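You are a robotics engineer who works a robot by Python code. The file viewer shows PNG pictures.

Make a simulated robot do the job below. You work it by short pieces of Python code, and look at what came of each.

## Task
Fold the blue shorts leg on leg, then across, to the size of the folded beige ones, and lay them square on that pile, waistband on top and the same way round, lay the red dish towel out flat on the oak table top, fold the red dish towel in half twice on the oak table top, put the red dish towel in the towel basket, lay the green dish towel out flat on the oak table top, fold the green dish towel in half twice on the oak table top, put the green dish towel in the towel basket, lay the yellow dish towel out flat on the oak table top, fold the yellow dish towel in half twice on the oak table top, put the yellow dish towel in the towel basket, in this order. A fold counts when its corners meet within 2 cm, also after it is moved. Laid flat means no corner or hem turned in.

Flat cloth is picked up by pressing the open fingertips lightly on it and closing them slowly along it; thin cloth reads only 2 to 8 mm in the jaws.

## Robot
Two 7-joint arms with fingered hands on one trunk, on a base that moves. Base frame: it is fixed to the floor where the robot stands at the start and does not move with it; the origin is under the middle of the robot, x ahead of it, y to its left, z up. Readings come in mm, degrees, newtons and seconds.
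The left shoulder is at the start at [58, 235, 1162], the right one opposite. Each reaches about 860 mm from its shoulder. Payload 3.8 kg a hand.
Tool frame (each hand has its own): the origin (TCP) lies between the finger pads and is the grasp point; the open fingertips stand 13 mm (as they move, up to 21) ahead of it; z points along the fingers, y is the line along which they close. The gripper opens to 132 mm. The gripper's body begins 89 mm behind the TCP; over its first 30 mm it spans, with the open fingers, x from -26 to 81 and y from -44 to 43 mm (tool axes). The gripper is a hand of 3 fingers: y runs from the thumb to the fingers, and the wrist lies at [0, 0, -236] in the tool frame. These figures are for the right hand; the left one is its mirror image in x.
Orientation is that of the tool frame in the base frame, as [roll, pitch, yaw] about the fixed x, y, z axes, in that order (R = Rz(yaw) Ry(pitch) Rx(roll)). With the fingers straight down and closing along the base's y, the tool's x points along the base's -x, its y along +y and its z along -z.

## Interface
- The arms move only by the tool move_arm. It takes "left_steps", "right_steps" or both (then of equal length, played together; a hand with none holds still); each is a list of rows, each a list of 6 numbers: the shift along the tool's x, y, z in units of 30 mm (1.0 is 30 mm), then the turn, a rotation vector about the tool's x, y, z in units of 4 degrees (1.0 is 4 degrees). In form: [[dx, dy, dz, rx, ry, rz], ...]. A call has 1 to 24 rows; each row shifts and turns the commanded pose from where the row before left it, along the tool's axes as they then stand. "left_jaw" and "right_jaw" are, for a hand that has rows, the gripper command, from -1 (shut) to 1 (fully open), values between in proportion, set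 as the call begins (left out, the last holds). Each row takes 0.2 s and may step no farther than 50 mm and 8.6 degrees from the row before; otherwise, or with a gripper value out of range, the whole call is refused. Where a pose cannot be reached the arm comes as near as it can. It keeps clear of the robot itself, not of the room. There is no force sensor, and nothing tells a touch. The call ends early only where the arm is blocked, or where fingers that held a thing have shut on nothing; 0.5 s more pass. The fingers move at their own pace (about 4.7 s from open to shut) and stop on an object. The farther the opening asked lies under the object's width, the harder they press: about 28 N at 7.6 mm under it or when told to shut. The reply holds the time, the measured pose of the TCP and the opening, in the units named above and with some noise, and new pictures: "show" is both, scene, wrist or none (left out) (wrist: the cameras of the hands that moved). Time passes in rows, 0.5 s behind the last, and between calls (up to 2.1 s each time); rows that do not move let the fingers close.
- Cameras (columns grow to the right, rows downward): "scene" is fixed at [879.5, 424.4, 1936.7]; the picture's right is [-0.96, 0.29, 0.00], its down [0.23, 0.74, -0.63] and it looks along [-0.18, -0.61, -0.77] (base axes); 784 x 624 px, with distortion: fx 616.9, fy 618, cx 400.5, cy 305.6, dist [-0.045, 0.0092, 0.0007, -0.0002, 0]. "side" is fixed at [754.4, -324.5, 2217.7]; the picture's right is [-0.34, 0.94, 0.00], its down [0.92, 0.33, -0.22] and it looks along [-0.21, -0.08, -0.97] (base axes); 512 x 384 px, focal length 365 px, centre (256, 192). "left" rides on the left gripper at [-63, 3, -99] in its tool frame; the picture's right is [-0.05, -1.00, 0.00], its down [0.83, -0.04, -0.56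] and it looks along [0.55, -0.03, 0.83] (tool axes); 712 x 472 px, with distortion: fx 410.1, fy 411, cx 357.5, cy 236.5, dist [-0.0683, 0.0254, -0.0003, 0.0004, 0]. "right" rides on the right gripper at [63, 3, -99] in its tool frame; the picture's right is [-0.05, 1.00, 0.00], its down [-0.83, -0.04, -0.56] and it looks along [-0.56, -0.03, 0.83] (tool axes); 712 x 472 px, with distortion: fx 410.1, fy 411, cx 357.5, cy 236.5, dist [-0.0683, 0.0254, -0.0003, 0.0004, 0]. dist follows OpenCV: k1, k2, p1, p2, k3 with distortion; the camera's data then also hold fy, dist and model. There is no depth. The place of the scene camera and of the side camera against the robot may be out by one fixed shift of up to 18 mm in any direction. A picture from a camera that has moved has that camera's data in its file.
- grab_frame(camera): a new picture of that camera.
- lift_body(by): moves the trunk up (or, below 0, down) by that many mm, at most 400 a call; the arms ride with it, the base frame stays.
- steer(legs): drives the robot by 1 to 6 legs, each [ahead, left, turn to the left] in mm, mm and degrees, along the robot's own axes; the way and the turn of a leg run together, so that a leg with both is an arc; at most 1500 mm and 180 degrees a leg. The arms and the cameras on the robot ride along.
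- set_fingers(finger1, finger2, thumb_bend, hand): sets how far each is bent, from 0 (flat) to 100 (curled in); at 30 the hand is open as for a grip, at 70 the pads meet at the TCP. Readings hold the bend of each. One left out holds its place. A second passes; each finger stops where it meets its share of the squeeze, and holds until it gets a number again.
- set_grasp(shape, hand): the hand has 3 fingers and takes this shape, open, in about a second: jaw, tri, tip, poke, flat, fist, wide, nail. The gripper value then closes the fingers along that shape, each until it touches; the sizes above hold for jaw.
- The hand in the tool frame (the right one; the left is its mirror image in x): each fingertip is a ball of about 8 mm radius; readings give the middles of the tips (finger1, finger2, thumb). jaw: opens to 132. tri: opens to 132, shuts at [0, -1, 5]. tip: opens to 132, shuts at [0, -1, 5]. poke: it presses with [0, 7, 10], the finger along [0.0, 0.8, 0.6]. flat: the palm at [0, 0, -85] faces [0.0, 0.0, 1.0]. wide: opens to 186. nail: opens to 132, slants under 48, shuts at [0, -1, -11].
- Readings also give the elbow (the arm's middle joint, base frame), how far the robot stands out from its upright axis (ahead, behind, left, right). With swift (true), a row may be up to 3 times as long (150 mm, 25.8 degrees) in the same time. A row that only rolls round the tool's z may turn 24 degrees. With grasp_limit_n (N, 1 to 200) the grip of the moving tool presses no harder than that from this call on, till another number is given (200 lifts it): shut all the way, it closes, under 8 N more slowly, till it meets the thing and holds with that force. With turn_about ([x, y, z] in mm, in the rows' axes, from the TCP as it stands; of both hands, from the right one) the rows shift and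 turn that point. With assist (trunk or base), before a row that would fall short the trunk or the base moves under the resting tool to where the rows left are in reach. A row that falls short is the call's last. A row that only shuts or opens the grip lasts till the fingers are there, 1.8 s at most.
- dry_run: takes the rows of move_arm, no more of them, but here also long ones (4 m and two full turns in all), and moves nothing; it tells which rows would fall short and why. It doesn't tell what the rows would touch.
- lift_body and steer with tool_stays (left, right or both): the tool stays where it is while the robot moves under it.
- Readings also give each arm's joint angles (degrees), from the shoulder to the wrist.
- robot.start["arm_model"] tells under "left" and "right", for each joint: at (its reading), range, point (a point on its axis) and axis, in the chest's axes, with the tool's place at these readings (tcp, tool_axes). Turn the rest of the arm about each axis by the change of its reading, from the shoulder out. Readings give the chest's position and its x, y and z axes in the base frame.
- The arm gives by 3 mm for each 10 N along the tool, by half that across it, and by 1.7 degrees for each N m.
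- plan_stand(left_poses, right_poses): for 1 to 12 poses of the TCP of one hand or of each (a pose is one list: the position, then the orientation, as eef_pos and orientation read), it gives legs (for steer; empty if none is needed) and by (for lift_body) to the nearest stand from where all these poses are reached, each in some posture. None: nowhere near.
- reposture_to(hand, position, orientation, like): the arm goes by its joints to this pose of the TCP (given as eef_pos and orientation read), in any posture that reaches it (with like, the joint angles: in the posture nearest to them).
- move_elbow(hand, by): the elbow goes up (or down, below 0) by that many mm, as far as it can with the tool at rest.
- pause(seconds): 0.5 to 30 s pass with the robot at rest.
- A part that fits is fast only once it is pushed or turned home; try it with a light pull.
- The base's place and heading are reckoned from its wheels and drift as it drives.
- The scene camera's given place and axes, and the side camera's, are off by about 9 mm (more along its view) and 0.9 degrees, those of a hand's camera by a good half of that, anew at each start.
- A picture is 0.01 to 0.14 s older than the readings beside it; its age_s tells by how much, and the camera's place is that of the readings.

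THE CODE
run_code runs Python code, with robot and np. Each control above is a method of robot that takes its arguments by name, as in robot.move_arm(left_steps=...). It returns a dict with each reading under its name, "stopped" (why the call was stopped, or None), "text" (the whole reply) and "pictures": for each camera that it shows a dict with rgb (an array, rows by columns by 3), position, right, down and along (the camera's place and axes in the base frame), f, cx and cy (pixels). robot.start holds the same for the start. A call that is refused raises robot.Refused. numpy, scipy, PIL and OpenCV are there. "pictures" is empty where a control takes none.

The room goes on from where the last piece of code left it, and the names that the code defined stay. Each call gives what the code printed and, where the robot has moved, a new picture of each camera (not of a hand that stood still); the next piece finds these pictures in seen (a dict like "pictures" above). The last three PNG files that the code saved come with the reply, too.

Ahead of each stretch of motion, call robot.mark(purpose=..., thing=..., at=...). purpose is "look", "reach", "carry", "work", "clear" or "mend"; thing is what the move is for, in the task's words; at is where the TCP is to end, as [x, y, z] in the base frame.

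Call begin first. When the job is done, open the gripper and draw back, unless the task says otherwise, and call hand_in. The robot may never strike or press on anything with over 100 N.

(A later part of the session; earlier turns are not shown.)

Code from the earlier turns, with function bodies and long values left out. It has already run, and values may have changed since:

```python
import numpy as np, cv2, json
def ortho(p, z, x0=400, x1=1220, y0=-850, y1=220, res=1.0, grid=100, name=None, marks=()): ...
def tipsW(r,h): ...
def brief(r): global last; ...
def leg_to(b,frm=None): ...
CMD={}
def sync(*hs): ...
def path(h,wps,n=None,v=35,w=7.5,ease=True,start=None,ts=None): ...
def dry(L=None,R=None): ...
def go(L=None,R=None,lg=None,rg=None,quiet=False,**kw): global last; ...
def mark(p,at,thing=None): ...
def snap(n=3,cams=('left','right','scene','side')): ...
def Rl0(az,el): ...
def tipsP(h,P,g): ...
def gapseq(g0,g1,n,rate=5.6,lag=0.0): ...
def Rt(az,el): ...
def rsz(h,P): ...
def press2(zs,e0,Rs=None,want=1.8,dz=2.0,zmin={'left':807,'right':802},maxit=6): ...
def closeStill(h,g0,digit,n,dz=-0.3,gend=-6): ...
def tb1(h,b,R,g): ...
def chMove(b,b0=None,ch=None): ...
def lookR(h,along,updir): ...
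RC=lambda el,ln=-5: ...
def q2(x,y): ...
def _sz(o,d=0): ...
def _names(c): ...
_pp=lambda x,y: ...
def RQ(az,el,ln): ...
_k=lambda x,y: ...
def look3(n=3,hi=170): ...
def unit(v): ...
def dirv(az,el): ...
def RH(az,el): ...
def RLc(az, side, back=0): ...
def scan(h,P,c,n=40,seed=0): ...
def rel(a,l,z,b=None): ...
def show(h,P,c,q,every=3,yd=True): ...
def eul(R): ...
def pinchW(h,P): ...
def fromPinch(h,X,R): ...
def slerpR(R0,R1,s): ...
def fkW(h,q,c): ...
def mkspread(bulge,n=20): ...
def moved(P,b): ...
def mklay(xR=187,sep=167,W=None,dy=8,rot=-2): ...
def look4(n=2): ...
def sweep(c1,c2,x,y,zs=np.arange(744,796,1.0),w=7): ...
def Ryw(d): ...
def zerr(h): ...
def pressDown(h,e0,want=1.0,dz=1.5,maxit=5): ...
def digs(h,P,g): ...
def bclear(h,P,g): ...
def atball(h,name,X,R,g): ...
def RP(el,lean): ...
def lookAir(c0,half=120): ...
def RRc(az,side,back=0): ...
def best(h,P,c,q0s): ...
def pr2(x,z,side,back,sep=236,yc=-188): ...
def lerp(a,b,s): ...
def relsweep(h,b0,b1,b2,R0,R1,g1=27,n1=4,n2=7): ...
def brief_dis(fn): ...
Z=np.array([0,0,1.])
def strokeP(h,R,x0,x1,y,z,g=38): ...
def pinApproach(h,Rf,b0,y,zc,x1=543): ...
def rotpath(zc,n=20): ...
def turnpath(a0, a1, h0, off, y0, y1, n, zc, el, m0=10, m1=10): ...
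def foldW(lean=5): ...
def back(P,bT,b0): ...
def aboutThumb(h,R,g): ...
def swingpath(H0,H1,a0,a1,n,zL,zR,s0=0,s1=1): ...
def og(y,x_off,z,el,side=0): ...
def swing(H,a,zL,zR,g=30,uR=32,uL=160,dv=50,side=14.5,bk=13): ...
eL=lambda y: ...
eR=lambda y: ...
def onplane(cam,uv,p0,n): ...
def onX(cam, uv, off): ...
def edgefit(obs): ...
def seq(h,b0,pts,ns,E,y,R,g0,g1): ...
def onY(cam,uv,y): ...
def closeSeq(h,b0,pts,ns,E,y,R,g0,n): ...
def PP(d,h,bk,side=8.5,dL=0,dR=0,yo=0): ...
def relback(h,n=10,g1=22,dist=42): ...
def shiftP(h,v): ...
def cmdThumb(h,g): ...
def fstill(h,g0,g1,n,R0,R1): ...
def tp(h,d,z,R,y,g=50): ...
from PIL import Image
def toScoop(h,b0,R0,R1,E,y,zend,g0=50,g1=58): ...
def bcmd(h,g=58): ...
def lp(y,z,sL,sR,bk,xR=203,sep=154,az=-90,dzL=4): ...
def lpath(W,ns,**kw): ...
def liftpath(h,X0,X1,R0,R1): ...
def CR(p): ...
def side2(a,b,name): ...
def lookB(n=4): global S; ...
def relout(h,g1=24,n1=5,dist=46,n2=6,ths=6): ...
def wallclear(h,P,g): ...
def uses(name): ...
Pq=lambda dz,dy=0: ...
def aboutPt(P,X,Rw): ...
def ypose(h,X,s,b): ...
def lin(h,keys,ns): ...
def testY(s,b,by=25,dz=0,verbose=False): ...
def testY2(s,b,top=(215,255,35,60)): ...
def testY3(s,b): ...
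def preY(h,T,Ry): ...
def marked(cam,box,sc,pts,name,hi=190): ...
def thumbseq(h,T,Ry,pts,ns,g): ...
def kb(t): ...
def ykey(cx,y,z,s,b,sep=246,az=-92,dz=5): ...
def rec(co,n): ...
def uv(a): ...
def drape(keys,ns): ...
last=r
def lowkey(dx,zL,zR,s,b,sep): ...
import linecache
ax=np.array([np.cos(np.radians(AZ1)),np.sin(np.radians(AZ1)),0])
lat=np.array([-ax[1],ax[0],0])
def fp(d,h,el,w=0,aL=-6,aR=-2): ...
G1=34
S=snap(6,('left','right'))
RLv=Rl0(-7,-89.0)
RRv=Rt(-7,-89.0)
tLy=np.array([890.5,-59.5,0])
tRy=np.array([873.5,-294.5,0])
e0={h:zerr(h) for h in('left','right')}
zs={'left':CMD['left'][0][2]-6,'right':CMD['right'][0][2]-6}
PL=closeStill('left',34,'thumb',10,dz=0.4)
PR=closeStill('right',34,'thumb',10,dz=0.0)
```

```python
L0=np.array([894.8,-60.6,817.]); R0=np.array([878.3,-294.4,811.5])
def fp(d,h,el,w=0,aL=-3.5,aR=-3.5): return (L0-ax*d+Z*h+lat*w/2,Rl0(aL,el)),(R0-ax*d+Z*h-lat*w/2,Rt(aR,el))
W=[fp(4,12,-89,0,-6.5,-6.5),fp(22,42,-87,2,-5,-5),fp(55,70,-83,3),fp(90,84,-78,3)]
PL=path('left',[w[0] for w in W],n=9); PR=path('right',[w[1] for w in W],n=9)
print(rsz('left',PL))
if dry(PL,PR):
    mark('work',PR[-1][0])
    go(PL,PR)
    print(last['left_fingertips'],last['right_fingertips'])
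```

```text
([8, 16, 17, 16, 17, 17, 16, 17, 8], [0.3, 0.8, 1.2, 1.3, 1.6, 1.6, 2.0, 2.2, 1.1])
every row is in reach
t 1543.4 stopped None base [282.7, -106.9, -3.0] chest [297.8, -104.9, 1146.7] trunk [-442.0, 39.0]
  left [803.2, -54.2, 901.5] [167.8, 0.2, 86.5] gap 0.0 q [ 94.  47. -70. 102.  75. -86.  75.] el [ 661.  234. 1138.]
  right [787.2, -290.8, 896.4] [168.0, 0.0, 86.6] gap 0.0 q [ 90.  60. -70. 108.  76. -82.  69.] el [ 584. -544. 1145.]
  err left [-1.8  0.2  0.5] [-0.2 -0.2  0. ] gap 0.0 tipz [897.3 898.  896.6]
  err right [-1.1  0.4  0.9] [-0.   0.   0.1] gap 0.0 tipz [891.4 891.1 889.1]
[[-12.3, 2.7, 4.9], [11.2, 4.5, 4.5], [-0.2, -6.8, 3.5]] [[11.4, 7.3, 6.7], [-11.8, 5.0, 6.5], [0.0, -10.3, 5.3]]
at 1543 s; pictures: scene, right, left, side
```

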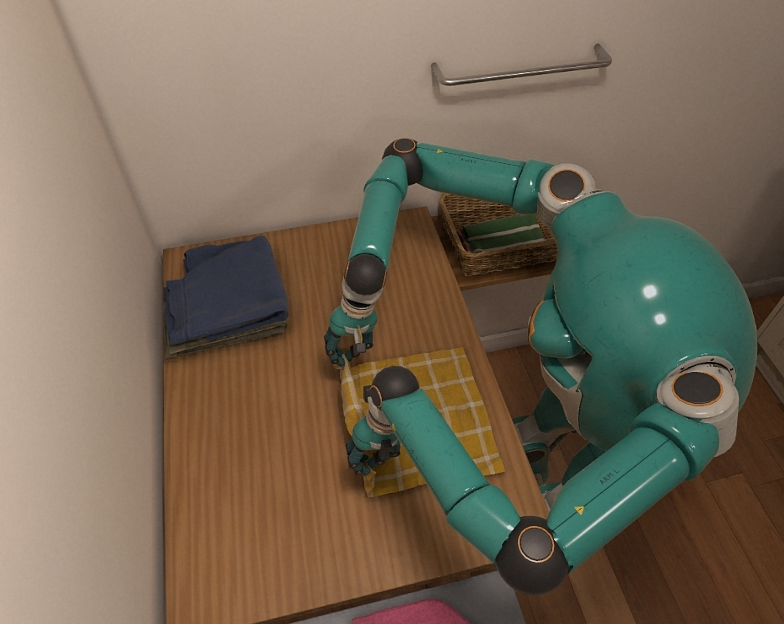

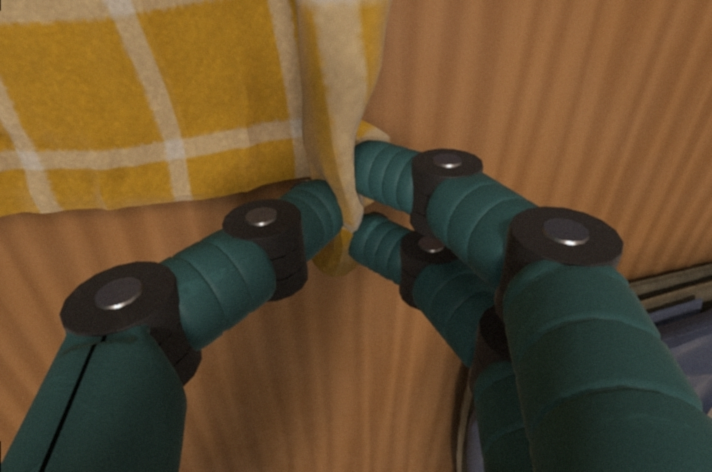

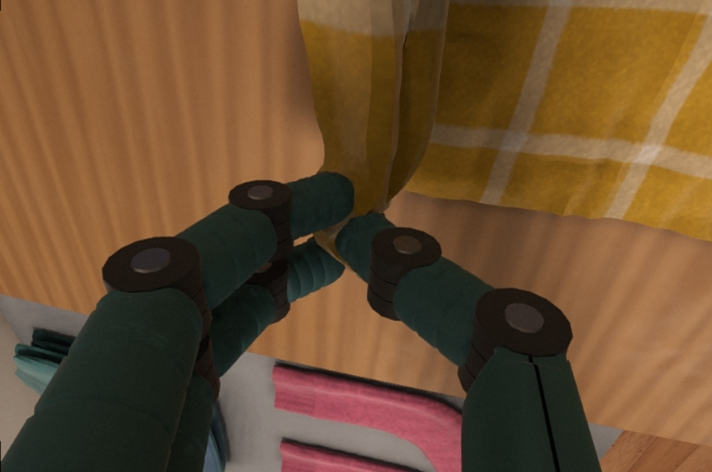

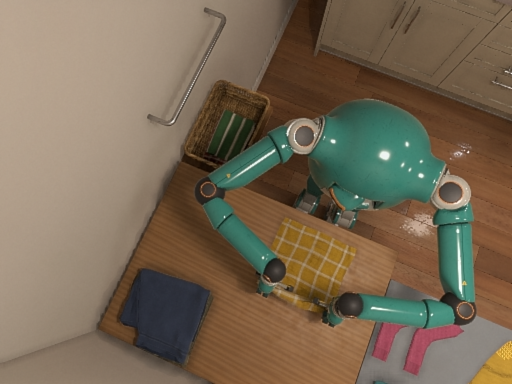

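```python
qL=np.array(last['left_joint angles'],float); qR=np.array(last['right_joint angles'],float)
W=[fp(90,84,-78,3),fp(150,90,-76,3),fp(205,80,-72,3),fp(245,58,-66,3),fp(282,28,-58,3),fp(308,12,-58,3)]
PL=path('left',[w[0] for w in W[1:]],n=14,start=W[0][0]); PR=path('right',[w[1] for w in W[1:]],n=14,start=W[0][1])
SW=[fp(310,14,-75,3),fp(340,10,-90,3),fp(400,10,-90,3)]
SL=path('left',[w[0] for w in SW],n=6,start=PL[-1]); SR=path('right',[w[1] for w in SW],n=6,start=PR[-1])
for b_ in [(125,-35,-7),(115,-10,-9)]:
    c_=chMove(b_); print(b_)
    show('left',[W[0][0]]*3+PL+SL,c_,qL,every=5,yd=False); show('right',[W[0][1]]*3+PR+SR,c_,qR,every=5,yd=False)
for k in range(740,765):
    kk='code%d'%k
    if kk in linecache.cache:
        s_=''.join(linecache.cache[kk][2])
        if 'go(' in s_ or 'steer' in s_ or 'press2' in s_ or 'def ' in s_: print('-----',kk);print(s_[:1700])
```

```text
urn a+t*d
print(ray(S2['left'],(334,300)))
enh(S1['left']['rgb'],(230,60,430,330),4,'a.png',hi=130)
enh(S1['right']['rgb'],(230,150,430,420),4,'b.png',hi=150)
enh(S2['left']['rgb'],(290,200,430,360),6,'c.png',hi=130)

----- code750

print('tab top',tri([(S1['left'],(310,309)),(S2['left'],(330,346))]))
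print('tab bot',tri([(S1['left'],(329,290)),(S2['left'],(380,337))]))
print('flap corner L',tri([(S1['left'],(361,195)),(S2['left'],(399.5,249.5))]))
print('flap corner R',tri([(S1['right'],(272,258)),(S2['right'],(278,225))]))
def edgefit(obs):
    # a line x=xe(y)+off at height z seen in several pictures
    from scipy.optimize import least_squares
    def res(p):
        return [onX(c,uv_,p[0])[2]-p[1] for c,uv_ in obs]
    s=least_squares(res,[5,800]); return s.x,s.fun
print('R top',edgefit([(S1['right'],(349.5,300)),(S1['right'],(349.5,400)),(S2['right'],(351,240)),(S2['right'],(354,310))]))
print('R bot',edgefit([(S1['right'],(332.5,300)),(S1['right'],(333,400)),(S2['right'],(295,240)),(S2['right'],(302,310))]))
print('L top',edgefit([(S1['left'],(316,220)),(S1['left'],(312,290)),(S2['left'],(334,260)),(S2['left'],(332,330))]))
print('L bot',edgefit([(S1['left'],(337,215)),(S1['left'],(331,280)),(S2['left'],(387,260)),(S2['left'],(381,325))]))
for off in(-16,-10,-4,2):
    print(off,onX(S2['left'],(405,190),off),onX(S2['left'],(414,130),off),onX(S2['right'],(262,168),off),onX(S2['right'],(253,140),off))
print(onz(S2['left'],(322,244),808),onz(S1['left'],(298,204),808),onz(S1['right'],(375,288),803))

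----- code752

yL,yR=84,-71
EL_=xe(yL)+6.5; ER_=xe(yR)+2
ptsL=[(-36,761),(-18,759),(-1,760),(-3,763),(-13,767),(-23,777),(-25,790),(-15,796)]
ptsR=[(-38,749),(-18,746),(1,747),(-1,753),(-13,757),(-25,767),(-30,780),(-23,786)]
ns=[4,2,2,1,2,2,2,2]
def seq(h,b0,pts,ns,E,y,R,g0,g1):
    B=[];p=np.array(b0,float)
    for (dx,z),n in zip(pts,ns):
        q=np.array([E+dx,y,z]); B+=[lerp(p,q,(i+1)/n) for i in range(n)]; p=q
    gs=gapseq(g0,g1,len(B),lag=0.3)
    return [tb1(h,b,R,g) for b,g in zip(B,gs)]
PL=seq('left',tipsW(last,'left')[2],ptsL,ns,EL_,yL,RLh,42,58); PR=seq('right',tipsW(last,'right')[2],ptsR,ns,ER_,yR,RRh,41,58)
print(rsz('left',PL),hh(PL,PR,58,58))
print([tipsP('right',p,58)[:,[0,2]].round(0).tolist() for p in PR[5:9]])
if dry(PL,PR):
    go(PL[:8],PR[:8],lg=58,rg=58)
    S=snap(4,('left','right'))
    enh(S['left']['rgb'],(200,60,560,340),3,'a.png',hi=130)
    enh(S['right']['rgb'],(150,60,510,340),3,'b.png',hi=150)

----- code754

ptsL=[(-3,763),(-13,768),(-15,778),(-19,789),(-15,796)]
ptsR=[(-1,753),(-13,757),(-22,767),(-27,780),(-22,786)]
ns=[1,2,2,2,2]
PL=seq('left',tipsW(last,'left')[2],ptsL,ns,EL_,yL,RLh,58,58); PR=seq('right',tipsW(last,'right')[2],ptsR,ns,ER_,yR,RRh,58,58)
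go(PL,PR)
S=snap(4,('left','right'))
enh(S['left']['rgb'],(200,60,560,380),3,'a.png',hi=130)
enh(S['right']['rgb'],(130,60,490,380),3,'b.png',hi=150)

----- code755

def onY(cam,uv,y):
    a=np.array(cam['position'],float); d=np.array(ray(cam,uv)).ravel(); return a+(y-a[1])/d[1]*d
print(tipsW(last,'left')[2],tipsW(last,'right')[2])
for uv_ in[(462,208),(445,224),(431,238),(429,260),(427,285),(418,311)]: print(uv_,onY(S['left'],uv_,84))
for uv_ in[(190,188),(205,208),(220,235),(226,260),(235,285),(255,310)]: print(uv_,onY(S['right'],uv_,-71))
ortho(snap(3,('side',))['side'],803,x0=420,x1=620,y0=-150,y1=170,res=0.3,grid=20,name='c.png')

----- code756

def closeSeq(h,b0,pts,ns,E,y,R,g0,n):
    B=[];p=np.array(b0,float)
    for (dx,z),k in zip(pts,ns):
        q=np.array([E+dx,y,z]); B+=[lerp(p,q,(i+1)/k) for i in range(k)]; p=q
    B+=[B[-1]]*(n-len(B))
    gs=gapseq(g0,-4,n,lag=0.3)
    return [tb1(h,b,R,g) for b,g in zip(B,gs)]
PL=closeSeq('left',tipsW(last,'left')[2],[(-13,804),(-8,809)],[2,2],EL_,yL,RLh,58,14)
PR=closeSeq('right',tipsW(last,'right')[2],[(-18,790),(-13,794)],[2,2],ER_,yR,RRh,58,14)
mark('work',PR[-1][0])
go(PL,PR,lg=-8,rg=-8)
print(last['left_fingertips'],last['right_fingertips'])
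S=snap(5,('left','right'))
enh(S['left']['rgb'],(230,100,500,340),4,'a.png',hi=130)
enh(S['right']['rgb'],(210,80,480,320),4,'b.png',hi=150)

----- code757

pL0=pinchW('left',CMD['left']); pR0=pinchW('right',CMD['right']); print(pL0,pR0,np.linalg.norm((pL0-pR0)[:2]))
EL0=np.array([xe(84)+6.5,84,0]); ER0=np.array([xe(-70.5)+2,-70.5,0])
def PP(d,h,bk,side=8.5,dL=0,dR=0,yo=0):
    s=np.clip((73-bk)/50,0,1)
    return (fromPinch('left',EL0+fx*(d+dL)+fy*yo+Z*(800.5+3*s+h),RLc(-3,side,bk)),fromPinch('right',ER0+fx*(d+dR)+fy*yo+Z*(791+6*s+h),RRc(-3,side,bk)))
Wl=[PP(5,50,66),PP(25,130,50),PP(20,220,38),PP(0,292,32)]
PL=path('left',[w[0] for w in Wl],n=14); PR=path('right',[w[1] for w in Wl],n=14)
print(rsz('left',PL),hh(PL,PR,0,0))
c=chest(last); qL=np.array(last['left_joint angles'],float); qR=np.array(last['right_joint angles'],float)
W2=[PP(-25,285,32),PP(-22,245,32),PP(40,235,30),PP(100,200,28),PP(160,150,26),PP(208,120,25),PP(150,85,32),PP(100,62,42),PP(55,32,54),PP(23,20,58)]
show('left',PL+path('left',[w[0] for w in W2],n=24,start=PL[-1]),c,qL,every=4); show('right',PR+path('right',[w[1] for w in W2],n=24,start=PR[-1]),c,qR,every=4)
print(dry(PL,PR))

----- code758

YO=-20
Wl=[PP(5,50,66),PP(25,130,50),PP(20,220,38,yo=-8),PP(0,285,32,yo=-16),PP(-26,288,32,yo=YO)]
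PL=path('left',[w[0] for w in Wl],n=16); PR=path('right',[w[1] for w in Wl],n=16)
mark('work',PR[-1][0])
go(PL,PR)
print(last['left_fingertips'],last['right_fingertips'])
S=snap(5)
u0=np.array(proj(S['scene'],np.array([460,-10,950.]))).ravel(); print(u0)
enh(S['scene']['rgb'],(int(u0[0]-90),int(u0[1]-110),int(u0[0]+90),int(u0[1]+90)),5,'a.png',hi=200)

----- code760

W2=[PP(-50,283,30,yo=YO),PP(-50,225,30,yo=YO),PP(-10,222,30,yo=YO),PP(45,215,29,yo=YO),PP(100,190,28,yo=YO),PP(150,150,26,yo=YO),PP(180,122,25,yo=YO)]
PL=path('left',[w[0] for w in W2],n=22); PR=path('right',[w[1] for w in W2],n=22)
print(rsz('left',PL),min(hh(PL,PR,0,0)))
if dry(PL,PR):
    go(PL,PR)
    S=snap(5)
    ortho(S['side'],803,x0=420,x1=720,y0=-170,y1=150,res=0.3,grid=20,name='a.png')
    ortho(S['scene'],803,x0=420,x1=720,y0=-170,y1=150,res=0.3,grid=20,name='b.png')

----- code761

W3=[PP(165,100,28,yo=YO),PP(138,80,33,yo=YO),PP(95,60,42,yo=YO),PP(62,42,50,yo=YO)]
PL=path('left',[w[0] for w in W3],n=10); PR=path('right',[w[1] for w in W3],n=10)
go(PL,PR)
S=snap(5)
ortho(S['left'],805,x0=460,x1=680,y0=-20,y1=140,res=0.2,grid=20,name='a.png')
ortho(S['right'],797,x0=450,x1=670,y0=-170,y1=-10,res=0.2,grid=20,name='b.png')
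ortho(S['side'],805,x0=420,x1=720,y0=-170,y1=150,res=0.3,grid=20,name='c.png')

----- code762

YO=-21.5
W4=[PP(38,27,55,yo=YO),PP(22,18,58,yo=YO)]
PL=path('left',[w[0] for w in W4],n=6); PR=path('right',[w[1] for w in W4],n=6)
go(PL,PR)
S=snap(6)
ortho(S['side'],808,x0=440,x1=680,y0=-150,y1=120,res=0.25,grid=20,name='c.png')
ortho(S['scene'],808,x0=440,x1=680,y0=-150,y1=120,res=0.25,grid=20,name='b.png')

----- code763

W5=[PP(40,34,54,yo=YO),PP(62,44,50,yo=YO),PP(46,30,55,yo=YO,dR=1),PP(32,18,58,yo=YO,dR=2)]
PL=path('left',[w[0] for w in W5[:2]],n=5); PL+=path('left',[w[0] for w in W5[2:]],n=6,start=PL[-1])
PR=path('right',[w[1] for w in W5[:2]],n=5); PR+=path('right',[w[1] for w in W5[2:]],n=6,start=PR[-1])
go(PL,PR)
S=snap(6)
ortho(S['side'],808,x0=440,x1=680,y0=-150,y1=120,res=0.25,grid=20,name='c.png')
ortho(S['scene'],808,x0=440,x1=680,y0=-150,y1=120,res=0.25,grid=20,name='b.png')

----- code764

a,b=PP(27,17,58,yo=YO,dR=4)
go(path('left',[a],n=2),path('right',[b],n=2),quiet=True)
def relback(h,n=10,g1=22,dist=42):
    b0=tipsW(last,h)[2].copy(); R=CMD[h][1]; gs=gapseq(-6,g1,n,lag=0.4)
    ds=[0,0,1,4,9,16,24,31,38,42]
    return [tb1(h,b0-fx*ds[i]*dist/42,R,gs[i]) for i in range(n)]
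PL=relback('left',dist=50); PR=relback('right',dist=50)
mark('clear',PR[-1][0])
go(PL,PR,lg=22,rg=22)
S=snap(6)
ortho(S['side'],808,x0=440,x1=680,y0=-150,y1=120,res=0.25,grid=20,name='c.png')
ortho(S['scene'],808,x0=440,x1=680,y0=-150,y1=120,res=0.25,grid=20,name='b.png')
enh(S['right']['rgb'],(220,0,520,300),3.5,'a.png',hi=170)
at 1543 s; pictures: none, as the robot has not moved
```

```python
for b_ in [(125,-35,-7),(110,-10,-9)]:
    c_=chMove(b_); print(b_)
    o_=show('left',[W[0][0]]*3+PL+SL,c_,qL,every=5,yd=False); o_=show('right',[W[0][1]]*3+PR+SR,c_,qR,every=5,yd=False)
```

```text
(125, -35, -7)
l 4 0.1 [100.  31. -71.  60.  76. -82.  54.] el [ 538.  184. 1140.] tcp [777. -53. 906.] 681 (667, 917, 699)
l 9 0.1 [ 96.  41. -73.  94.  68. -83.  78.] el [ 534.  245. 1135.] tcp [687. -48. 896.] 640 (638, 977, 699)
l 14 0.1 [ 90.  41. -82. 117.  44. -88. 103.] el [ 527.  255. 1096.] tcp [611. -44. 843.] 615 (638, 988, 700)
l 19 0.0 [ 89.  41. -76. 108.  69. -84.  90.] el [ 527.  257. 1098.] tcp [579. -43. 830.] 622 (636, 989, 699)
l 22 0.1 [ 87.  41. -75. 117.  76. -87.  98.] el [ 524.  259. 1086.] tcp [495. -38. 827.] 615 (633, 991, 699)
r 4 0.1 [ 95.  45. -70.  65.  80. -78.  37.] el [ 442. -423. 1140.] tcp [ 761. -290.  900.] 227 (239, 305, 461)
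r 9 0.1 [ 89.  60. -71. 100.  72. -75.  58.] el [ 390. -496. 1141.] tcp [ 670. -285.  890.] 146 (164, 229, 462)
r 14 0.0 [ 76.  68. -75. 126.  41. -71.  82.] el [ 342. -535. 1108.] tcp [ 594. -281.  838.] 107 (138, 188, 462)
r 19 0.0 [ 82.  65. -75. 115.  71. -75.  68.] el [ 363. -521. 1122.] tcp [ 563. -279.  824.] 121 (146, 203, 461)
r 22 0.1 [ 81.  69. -76. 125.  78. -78.  72.] el [ 346. -534. 1126.] tcp [ 479. -275.  822.] 108 (131, 189, 461)
(110, -10, -9)
l 4 0.2 [101.  28. -71.  53.  77. -81.  52.] el [ 528.  175. 1141.] tcp [777. -53. 906.] 681 (667, 908, 699)
l 9 0.1 [ 97.  39. -73.  89.  69. -83.  78.] el [ 529.  243. 1135.] tcp [687. -48. 896.] 640 (638, 976, 699)
l 14 0.1 [ 91.  39. -82. 113.  45. -87. 103.] el [ 524.  255. 1099.] tcp [611. -44. 843.] 615 (638, 987, 700)
l 19 0.0 [ 90.  40. -76. 103.  70. -84.  90.] el [ 523.  256. 1098.] tcp [579. -43. 830.] 622 (636, 989, 699)
l 22 0.1 [ 88.  39. -75. 112.  77. -87.  97.] el [ 521.  259. 1087.] tcp [495. -38. 827.] 615 (633, 991, 699)
r 4 0.2 [ 97.  41. -70.  55.  81. -77.  29.] el [ 426. -384. 1139.] tcp [ 761. -290.  900.] 261 (276, 343, 461)
r 9 0.2 [ 89.  58. -70.  94.  73. -74.  52.] el [ 367. -472. 1139.] tcp [ 670. -285.  890.] 170 (188, 252, 462)
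r 14 0.0 [ 77.  67. -74. 121.  44. -67.  76.] el [ 310. -517. 1109.] tcp [ 594. -281.  838.] 125 (152, 204, 462)
r 19 0.0 [ 83.  64. -75. 110.  73. -73.  61.] el [ 335. -500. 1123.] tcp [ 563. -279.  824.] 142 (164, 222, 461)
r 22 0.1 [ 81.  68. -76. 120.  80. -77.  65.] el [ 316. -515. 1128.] tcp [ 479. -275.  822.] 127 (146, 206, 461)
at 1543 s; pictures: none, as the robot has not moved
```

```python
mark('work',W[3][1][0])
r=robot.steer(legs=[leg_to((115,-18,-8))],tool_stays='both'); last=r; sync(); brief(r)
PL=path('left',[w[0] for w in W[1:4]],n=8); PR=path('right',[w[1] for w in W[1:4]],n=8)
print(rsz('left',PL))
if dry(PL,PR): go(PL,PR)
print(last['left_fingertips'],last['right_fingertips'])
```

```text
t 1548.3 stopped None base [118.6, -13.3, -8.1] chest [129.5, -14.4, 1147.2] trunk [-443.0, 39.0]
  left [803.5, -52.5, 901.3] [167.8, 0.1, 86.1] gap 0.0 q [102.  22. -70.  38.  77. -80.  42.] el [ 523.  142. 1139.]
  right [786.2, -289.5, 895.6] [167.7, 0.2, 86.2] gap 0.0 q [ 97.  36. -69.  44.  80. -78.  24.] el [ 446. -358. 1136.]
([12, 23, 23, 23, 23, 22, 23, 12], [0.4, 0.7, 0.7, 1.6, 1.6, 2.3, 3.0, 1.5])
every row is in reach
t 1550.4 stopped None base [118.6, -13.3, -8.1] chest [129.8, -14.4, 1146.7] trunk [-443.0, 39.0]
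  left [649.4, -46.0, 874.7] [156.2, 0.0, 86.6] gap 0.0 q [ 93.  40. -75. 103.  59. -85.  89.] el [ 527.  256. 1117.]
  right [633.6, -282.9, 870.0] [156.2, -0.1, 86.4] gap 0.0 q [ 82.  64. -69. 110.  62. -72.  64.] el [ 346. -503. 1125.]
  err left [-0.8  0.3 -0.3] [0.  0.2 0.1] gap 0.0 tipz [871.3 872.4 868.8]
  err right [0.  0.2 0.5] [ 0.1  0.2 -0.1] gap 0.0 tipz [866.8 866.  861. ]
[[-12.3, 2.7, 4.9], [11.2, 4.5, 4.5], [-0.2, -6.8, 3.5]] [[11.4, 7.3, 6.7], [-11.8, 5.0, 6.5], [0.0, -10.3, 5.3]]
at 1550 s; pictures: scene, right, left, side
```

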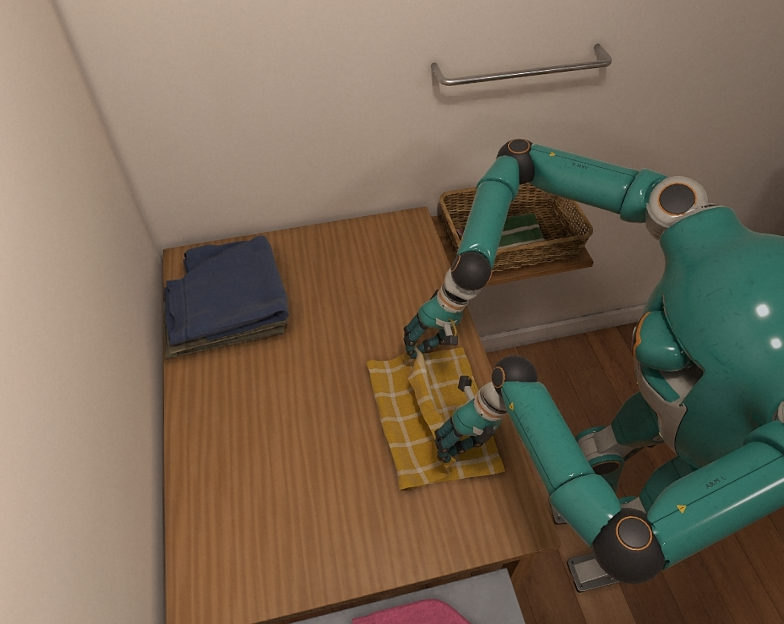

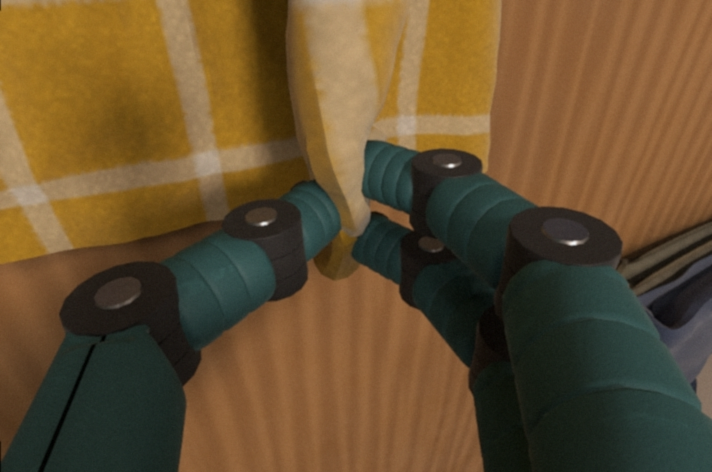

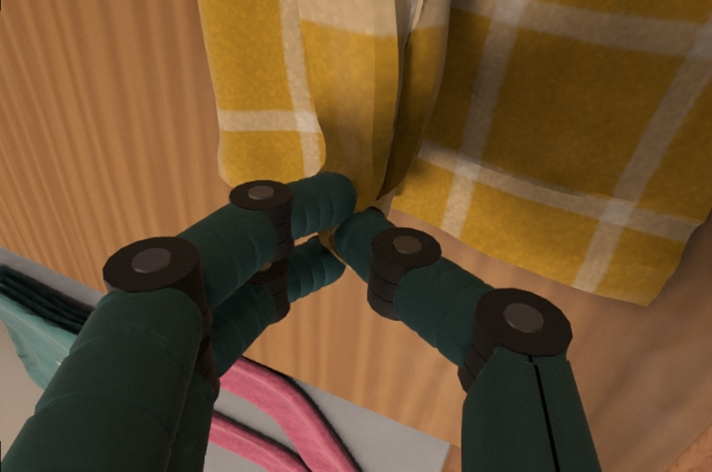

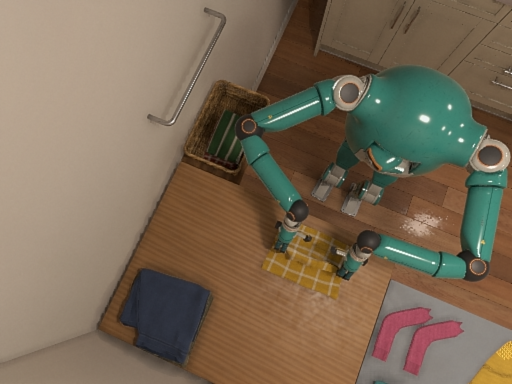

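```python
S=snap(4)
_=ortho(S['left'],806,x0=490,x1=760,y0=-160,y1=50,res=0.25,grid=20,name='a.png')
_=ortho(S['right'],800,x0=490,x1=760,y0=-370,y1=-170,res=0.25,grid=20,name='b.png')
_=ortho(S['side'],802,x0=450,x1=800,y0=-370,y1=70,res=0.4,grid=50,name='c.png')
print(tipsW(last,'left').round(1),tipsW(last,'right').round(1))
```

```text
[[653.1 -58.5 871.3]
 [656.  -35.2 872.4]
 [644.6 -45.9 868.8]] [[ 643.7 -272.1  866.8]
 [ 640.  -295.1  866. ]
 [ 626.3 -282.4  861. ]]
at 1551 s; pictures: a.png, b.png, c.png
```

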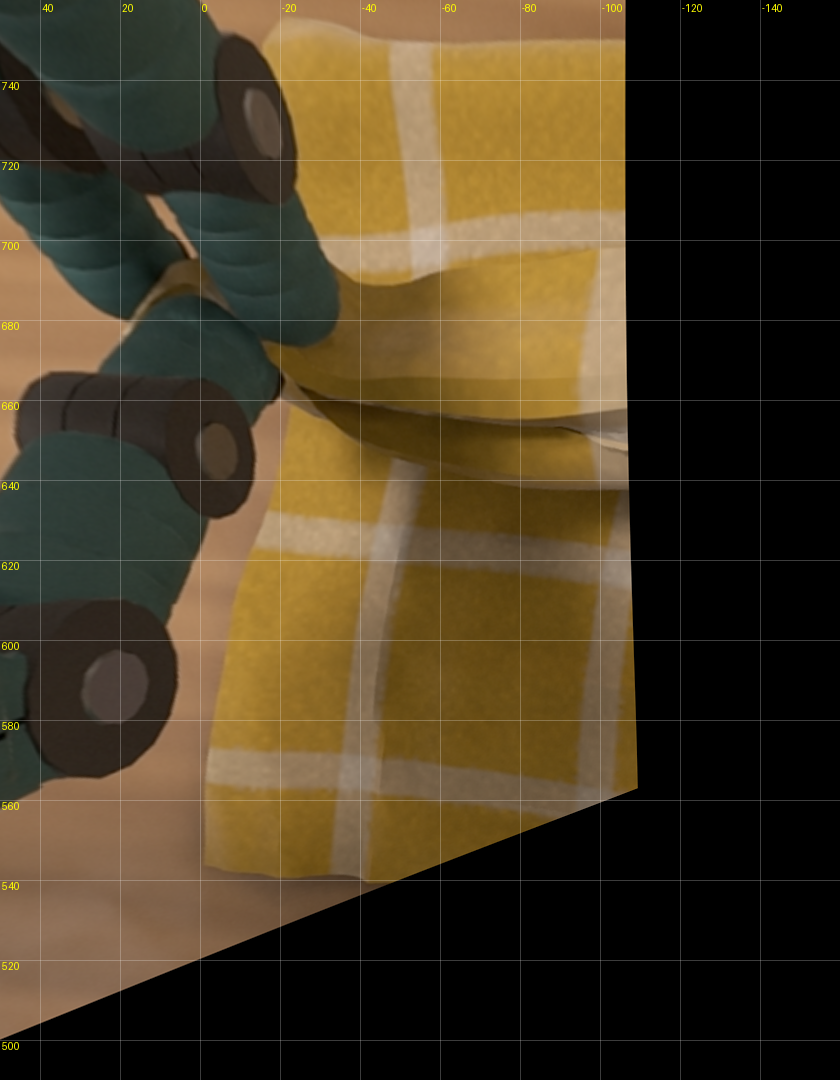

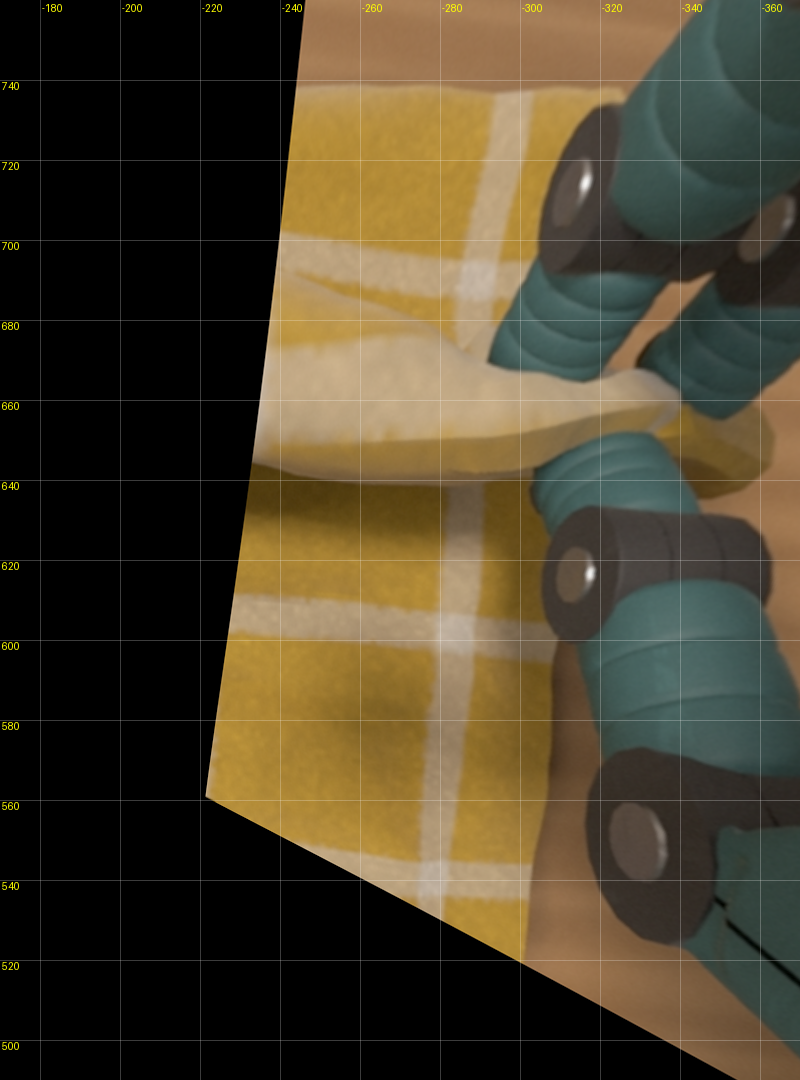

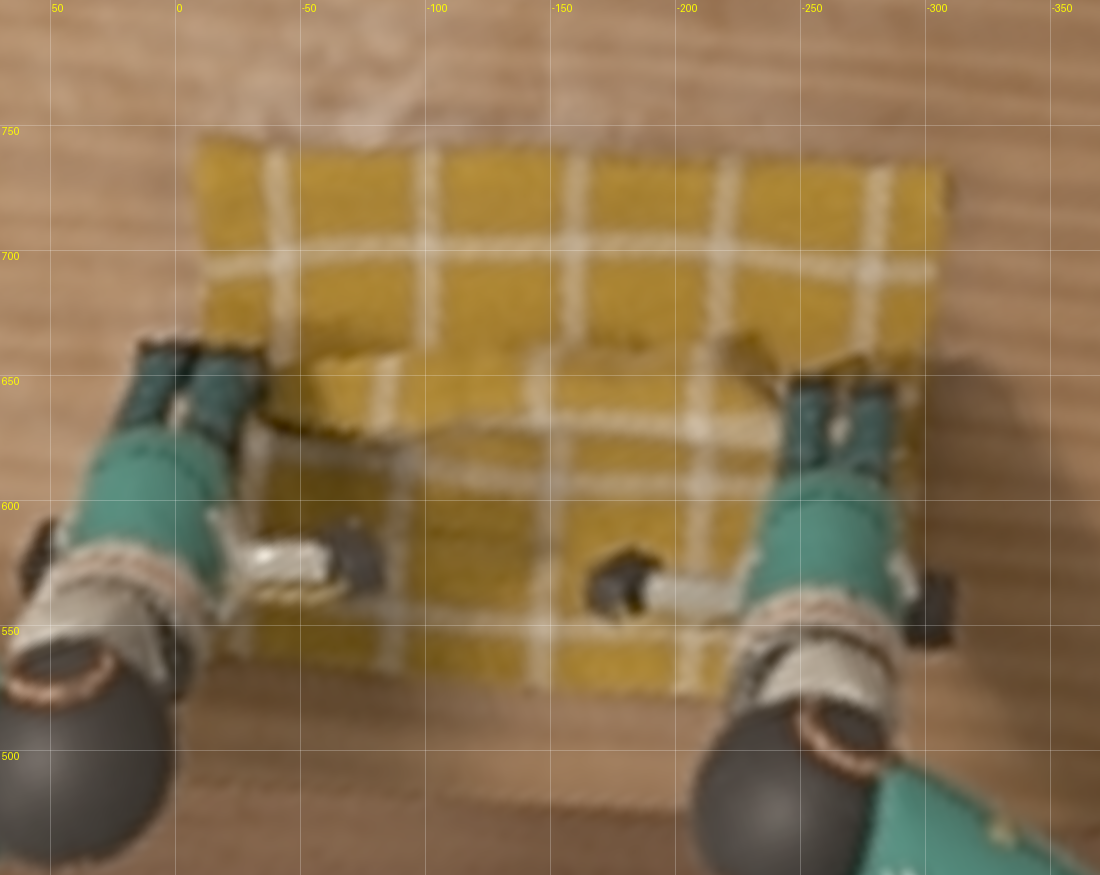

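```python
AZ1=-4.5
RLf=Rl0(AZ1,-58); RRf=Rt(AZ1,-58)
def thumbAt(h,b,R):
    o=np.array(last[h+'_fingertips'][2],float); return (np.array(b,float)-R@o,R)
PL=path('left',[thumbAt('left',[613,-41,840],RLf),thumbAt('left',[594,-39,821],RLf)],n=7)
PR=path('right',[thumbAt('right',[591,-280,834],RRf),thumbAt('right',[571,-278.5,815.5],RRf)],n=7)
mark('work',PR[-1][0])
go(PL,PR,quiet=True)
print(tipsW(last,'left').round(1),tipsW(last,'right').round(1))
```

```text
err left [ 0.2 -0.2  0.5] [-0.  -0.2  0.2] gap 0.0 tipz [825.4 826.7 821.5]
  err right [ 0.2 -0.  -0.2] [ 0.1 -0.1  0.2] gap 0.0 tipz [823.5 823.  815.4]
[[602.1 -51.9 825.4]
 [605.1 -28.6 826.7]
 [594.2 -39.2 821.5]] [[ 587.7 -268.4  823.5]
 [ 584.9 -292.   823. ]
 [ 572.3 -278.5  815.4]]
at 1553 s; pictures: scene, right, left, side
```

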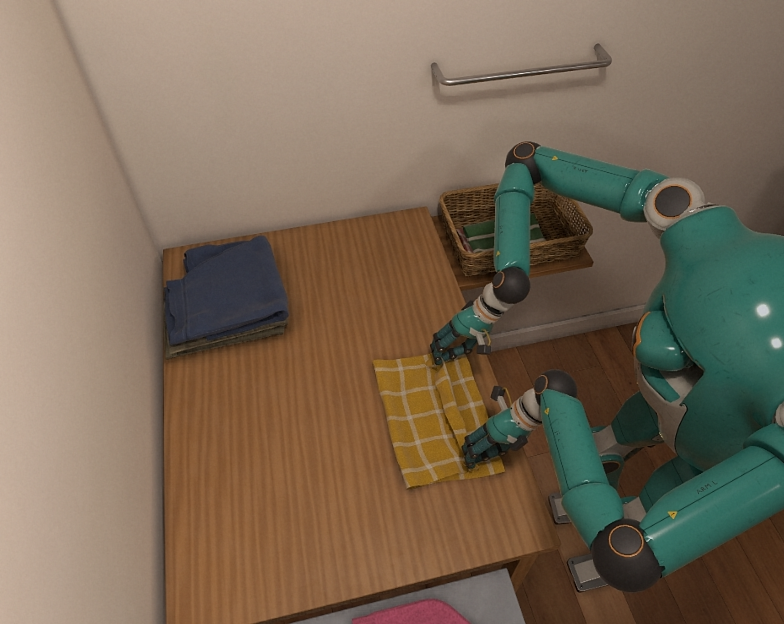

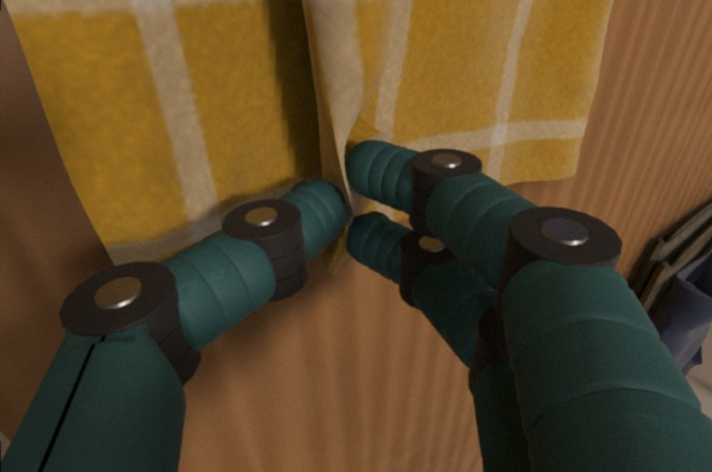

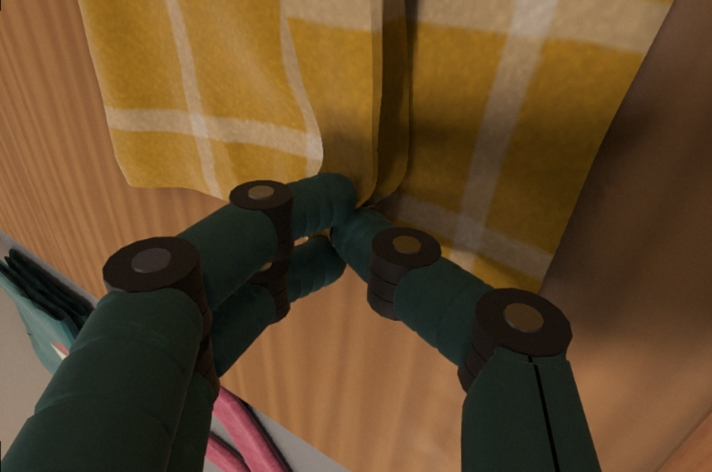

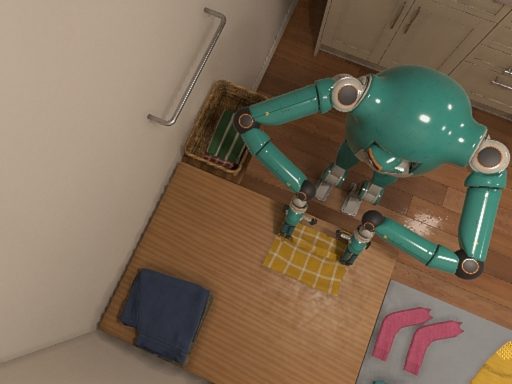

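```python
S=snap(5)
_=ortho(S['left'],808,x0=510,x1=770,y0=-130,y1=30,res=0.25,grid=20,name='a.png')
_=ortho(S['right'],802,x0=490,x1=750,y0=-350,y1=-190,res=0.25,grid=20,name='b.png')
_=ortho(S['side'],805,x0=480,x1=780,y0=-350,y1=50,res=0.36,grid=50,name='c.png')
```

```text
at 1553 s; pictures: a.png, b.png, c.png
```

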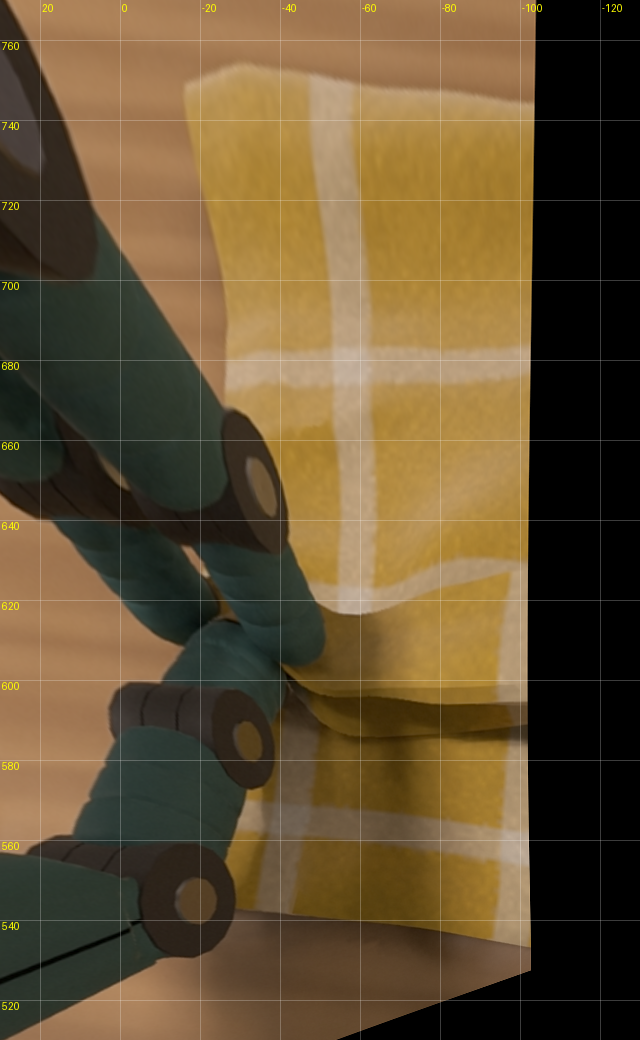

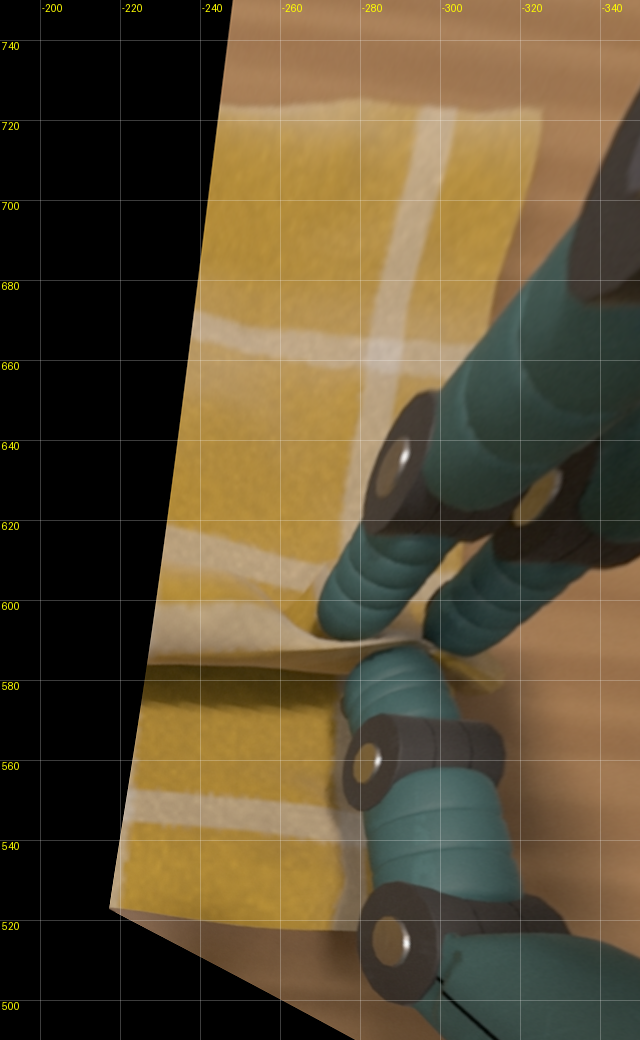

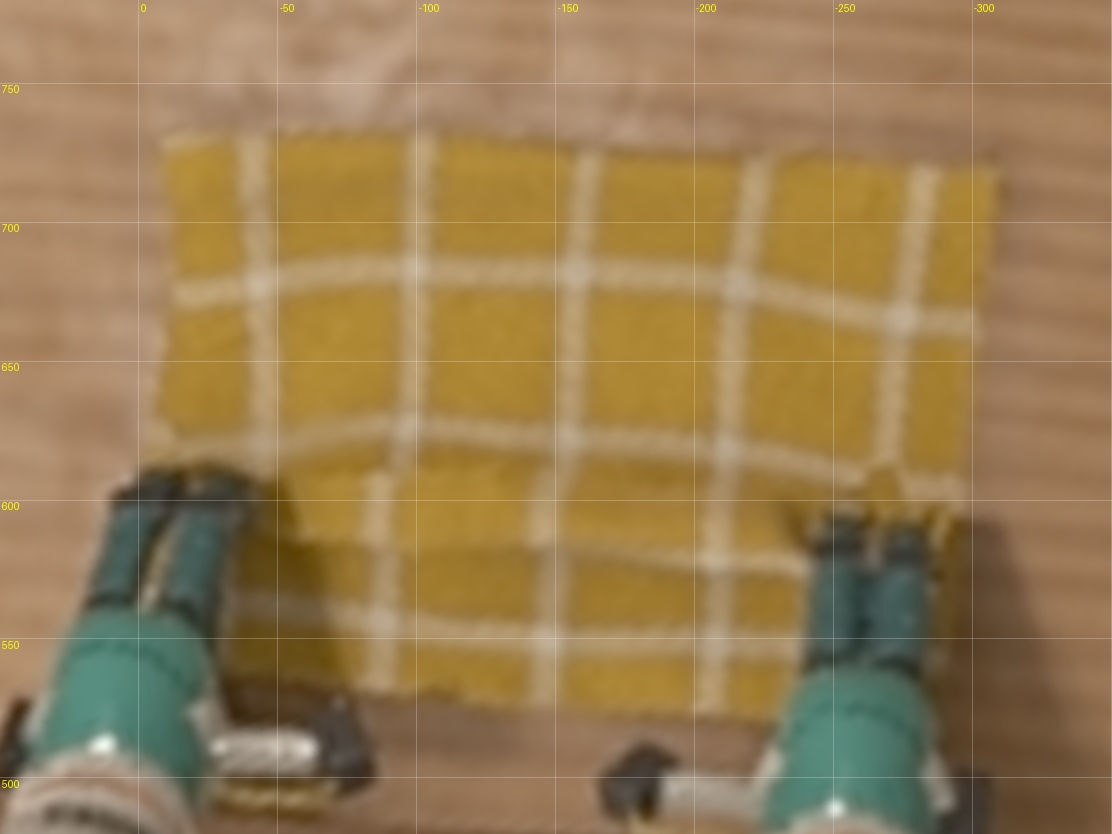

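```python
def opnT(h,g1,n,R0_,R1_,shift=(0,0,0),g0=-2):
    b=tipsW(last,h)[2].copy(); gs=gapseq(g0,g1,n,lag=0.3)
    return [tb1(h,b+np.array(shift)*min(1,(i+1)/3),slerpR(R0_,R1_,min(1,(i+1)/7)),g) for i,g in enumerate(gs)]
PL=opnT('left',38,9,RLf,Rl0(AZ1,-72),shift=(2,1,0)); PR=opnT('right',38,9,RRf,Rt(AZ1,-72),shift=(-1,0,0))
gs_=gapseq(-2,38,9,lag=0.3)
print([tipsP('left',p,g)[:,[0,2]].round(0).tolist() for p,g in zip(PL,gs_)][::4])
print([tipsP('right',p,g)[:,[0,2]].round(0).tolist() for p,g in zip(PR,gs_)][::4])
print(rsz('left',PL),rsz('right',PR))
go(PL,PR,lg=38,rg=38,quiet=True)
print(tipsW(last,'left').round(1),tipsW(last,'right').round(1))
```

```text
[[[610.0, 830.0], [611.0, 830.0], [594.0, 821.0]], [[633.0, 836.0], [635.0, 836.0], [596.0, 822.0]], [[647.0, 838.0], [648.0, 838.0], [596.0, 822.0]]]
[[[589.0, 824.0], [587.0, 824.0], [572.0, 815.0]], [[610.0, 830.0], [608.0, 830.0], [571.0, 815.0]], [[624.0, 832.0], [622.0, 832.0], [571.0, 815.0]]]
([4, 4, 4, 3, 3, 3, 3, 1, 0], [2.0, 2.0, 2.0, 2.0, 2.0, 2.0, 2.0, 0.0, 0.0]) ([2, 3, 3, 3, 3, 3, 3, 1, 0], [2.0, 2.0, 2.0, 2.0, 2.0, 2.0, 2.0, 0.0, 0.0])
  err left [-0.2 -0.2 -0. ] [-0.2 -0.1  0.1] gap 38.2 tipz [838.1 838.1 820.6]
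  err right [-0.8 -0.2 -0.1] [0.  0.1 0.1] gap 39.8 tipz [831.2 831.9 815.9]
[[646.4 -53.8 838.1]
 [649.2 -30.4 838.1]
 [593.8 -38.4 820.6]] [[ 622.8 -271.   831.2]
 [ 621.2 -294.6  831.9]
 [ 569.5 -278.1  815.9]]
at 1555 s; pictures: scene, right, left, side
```

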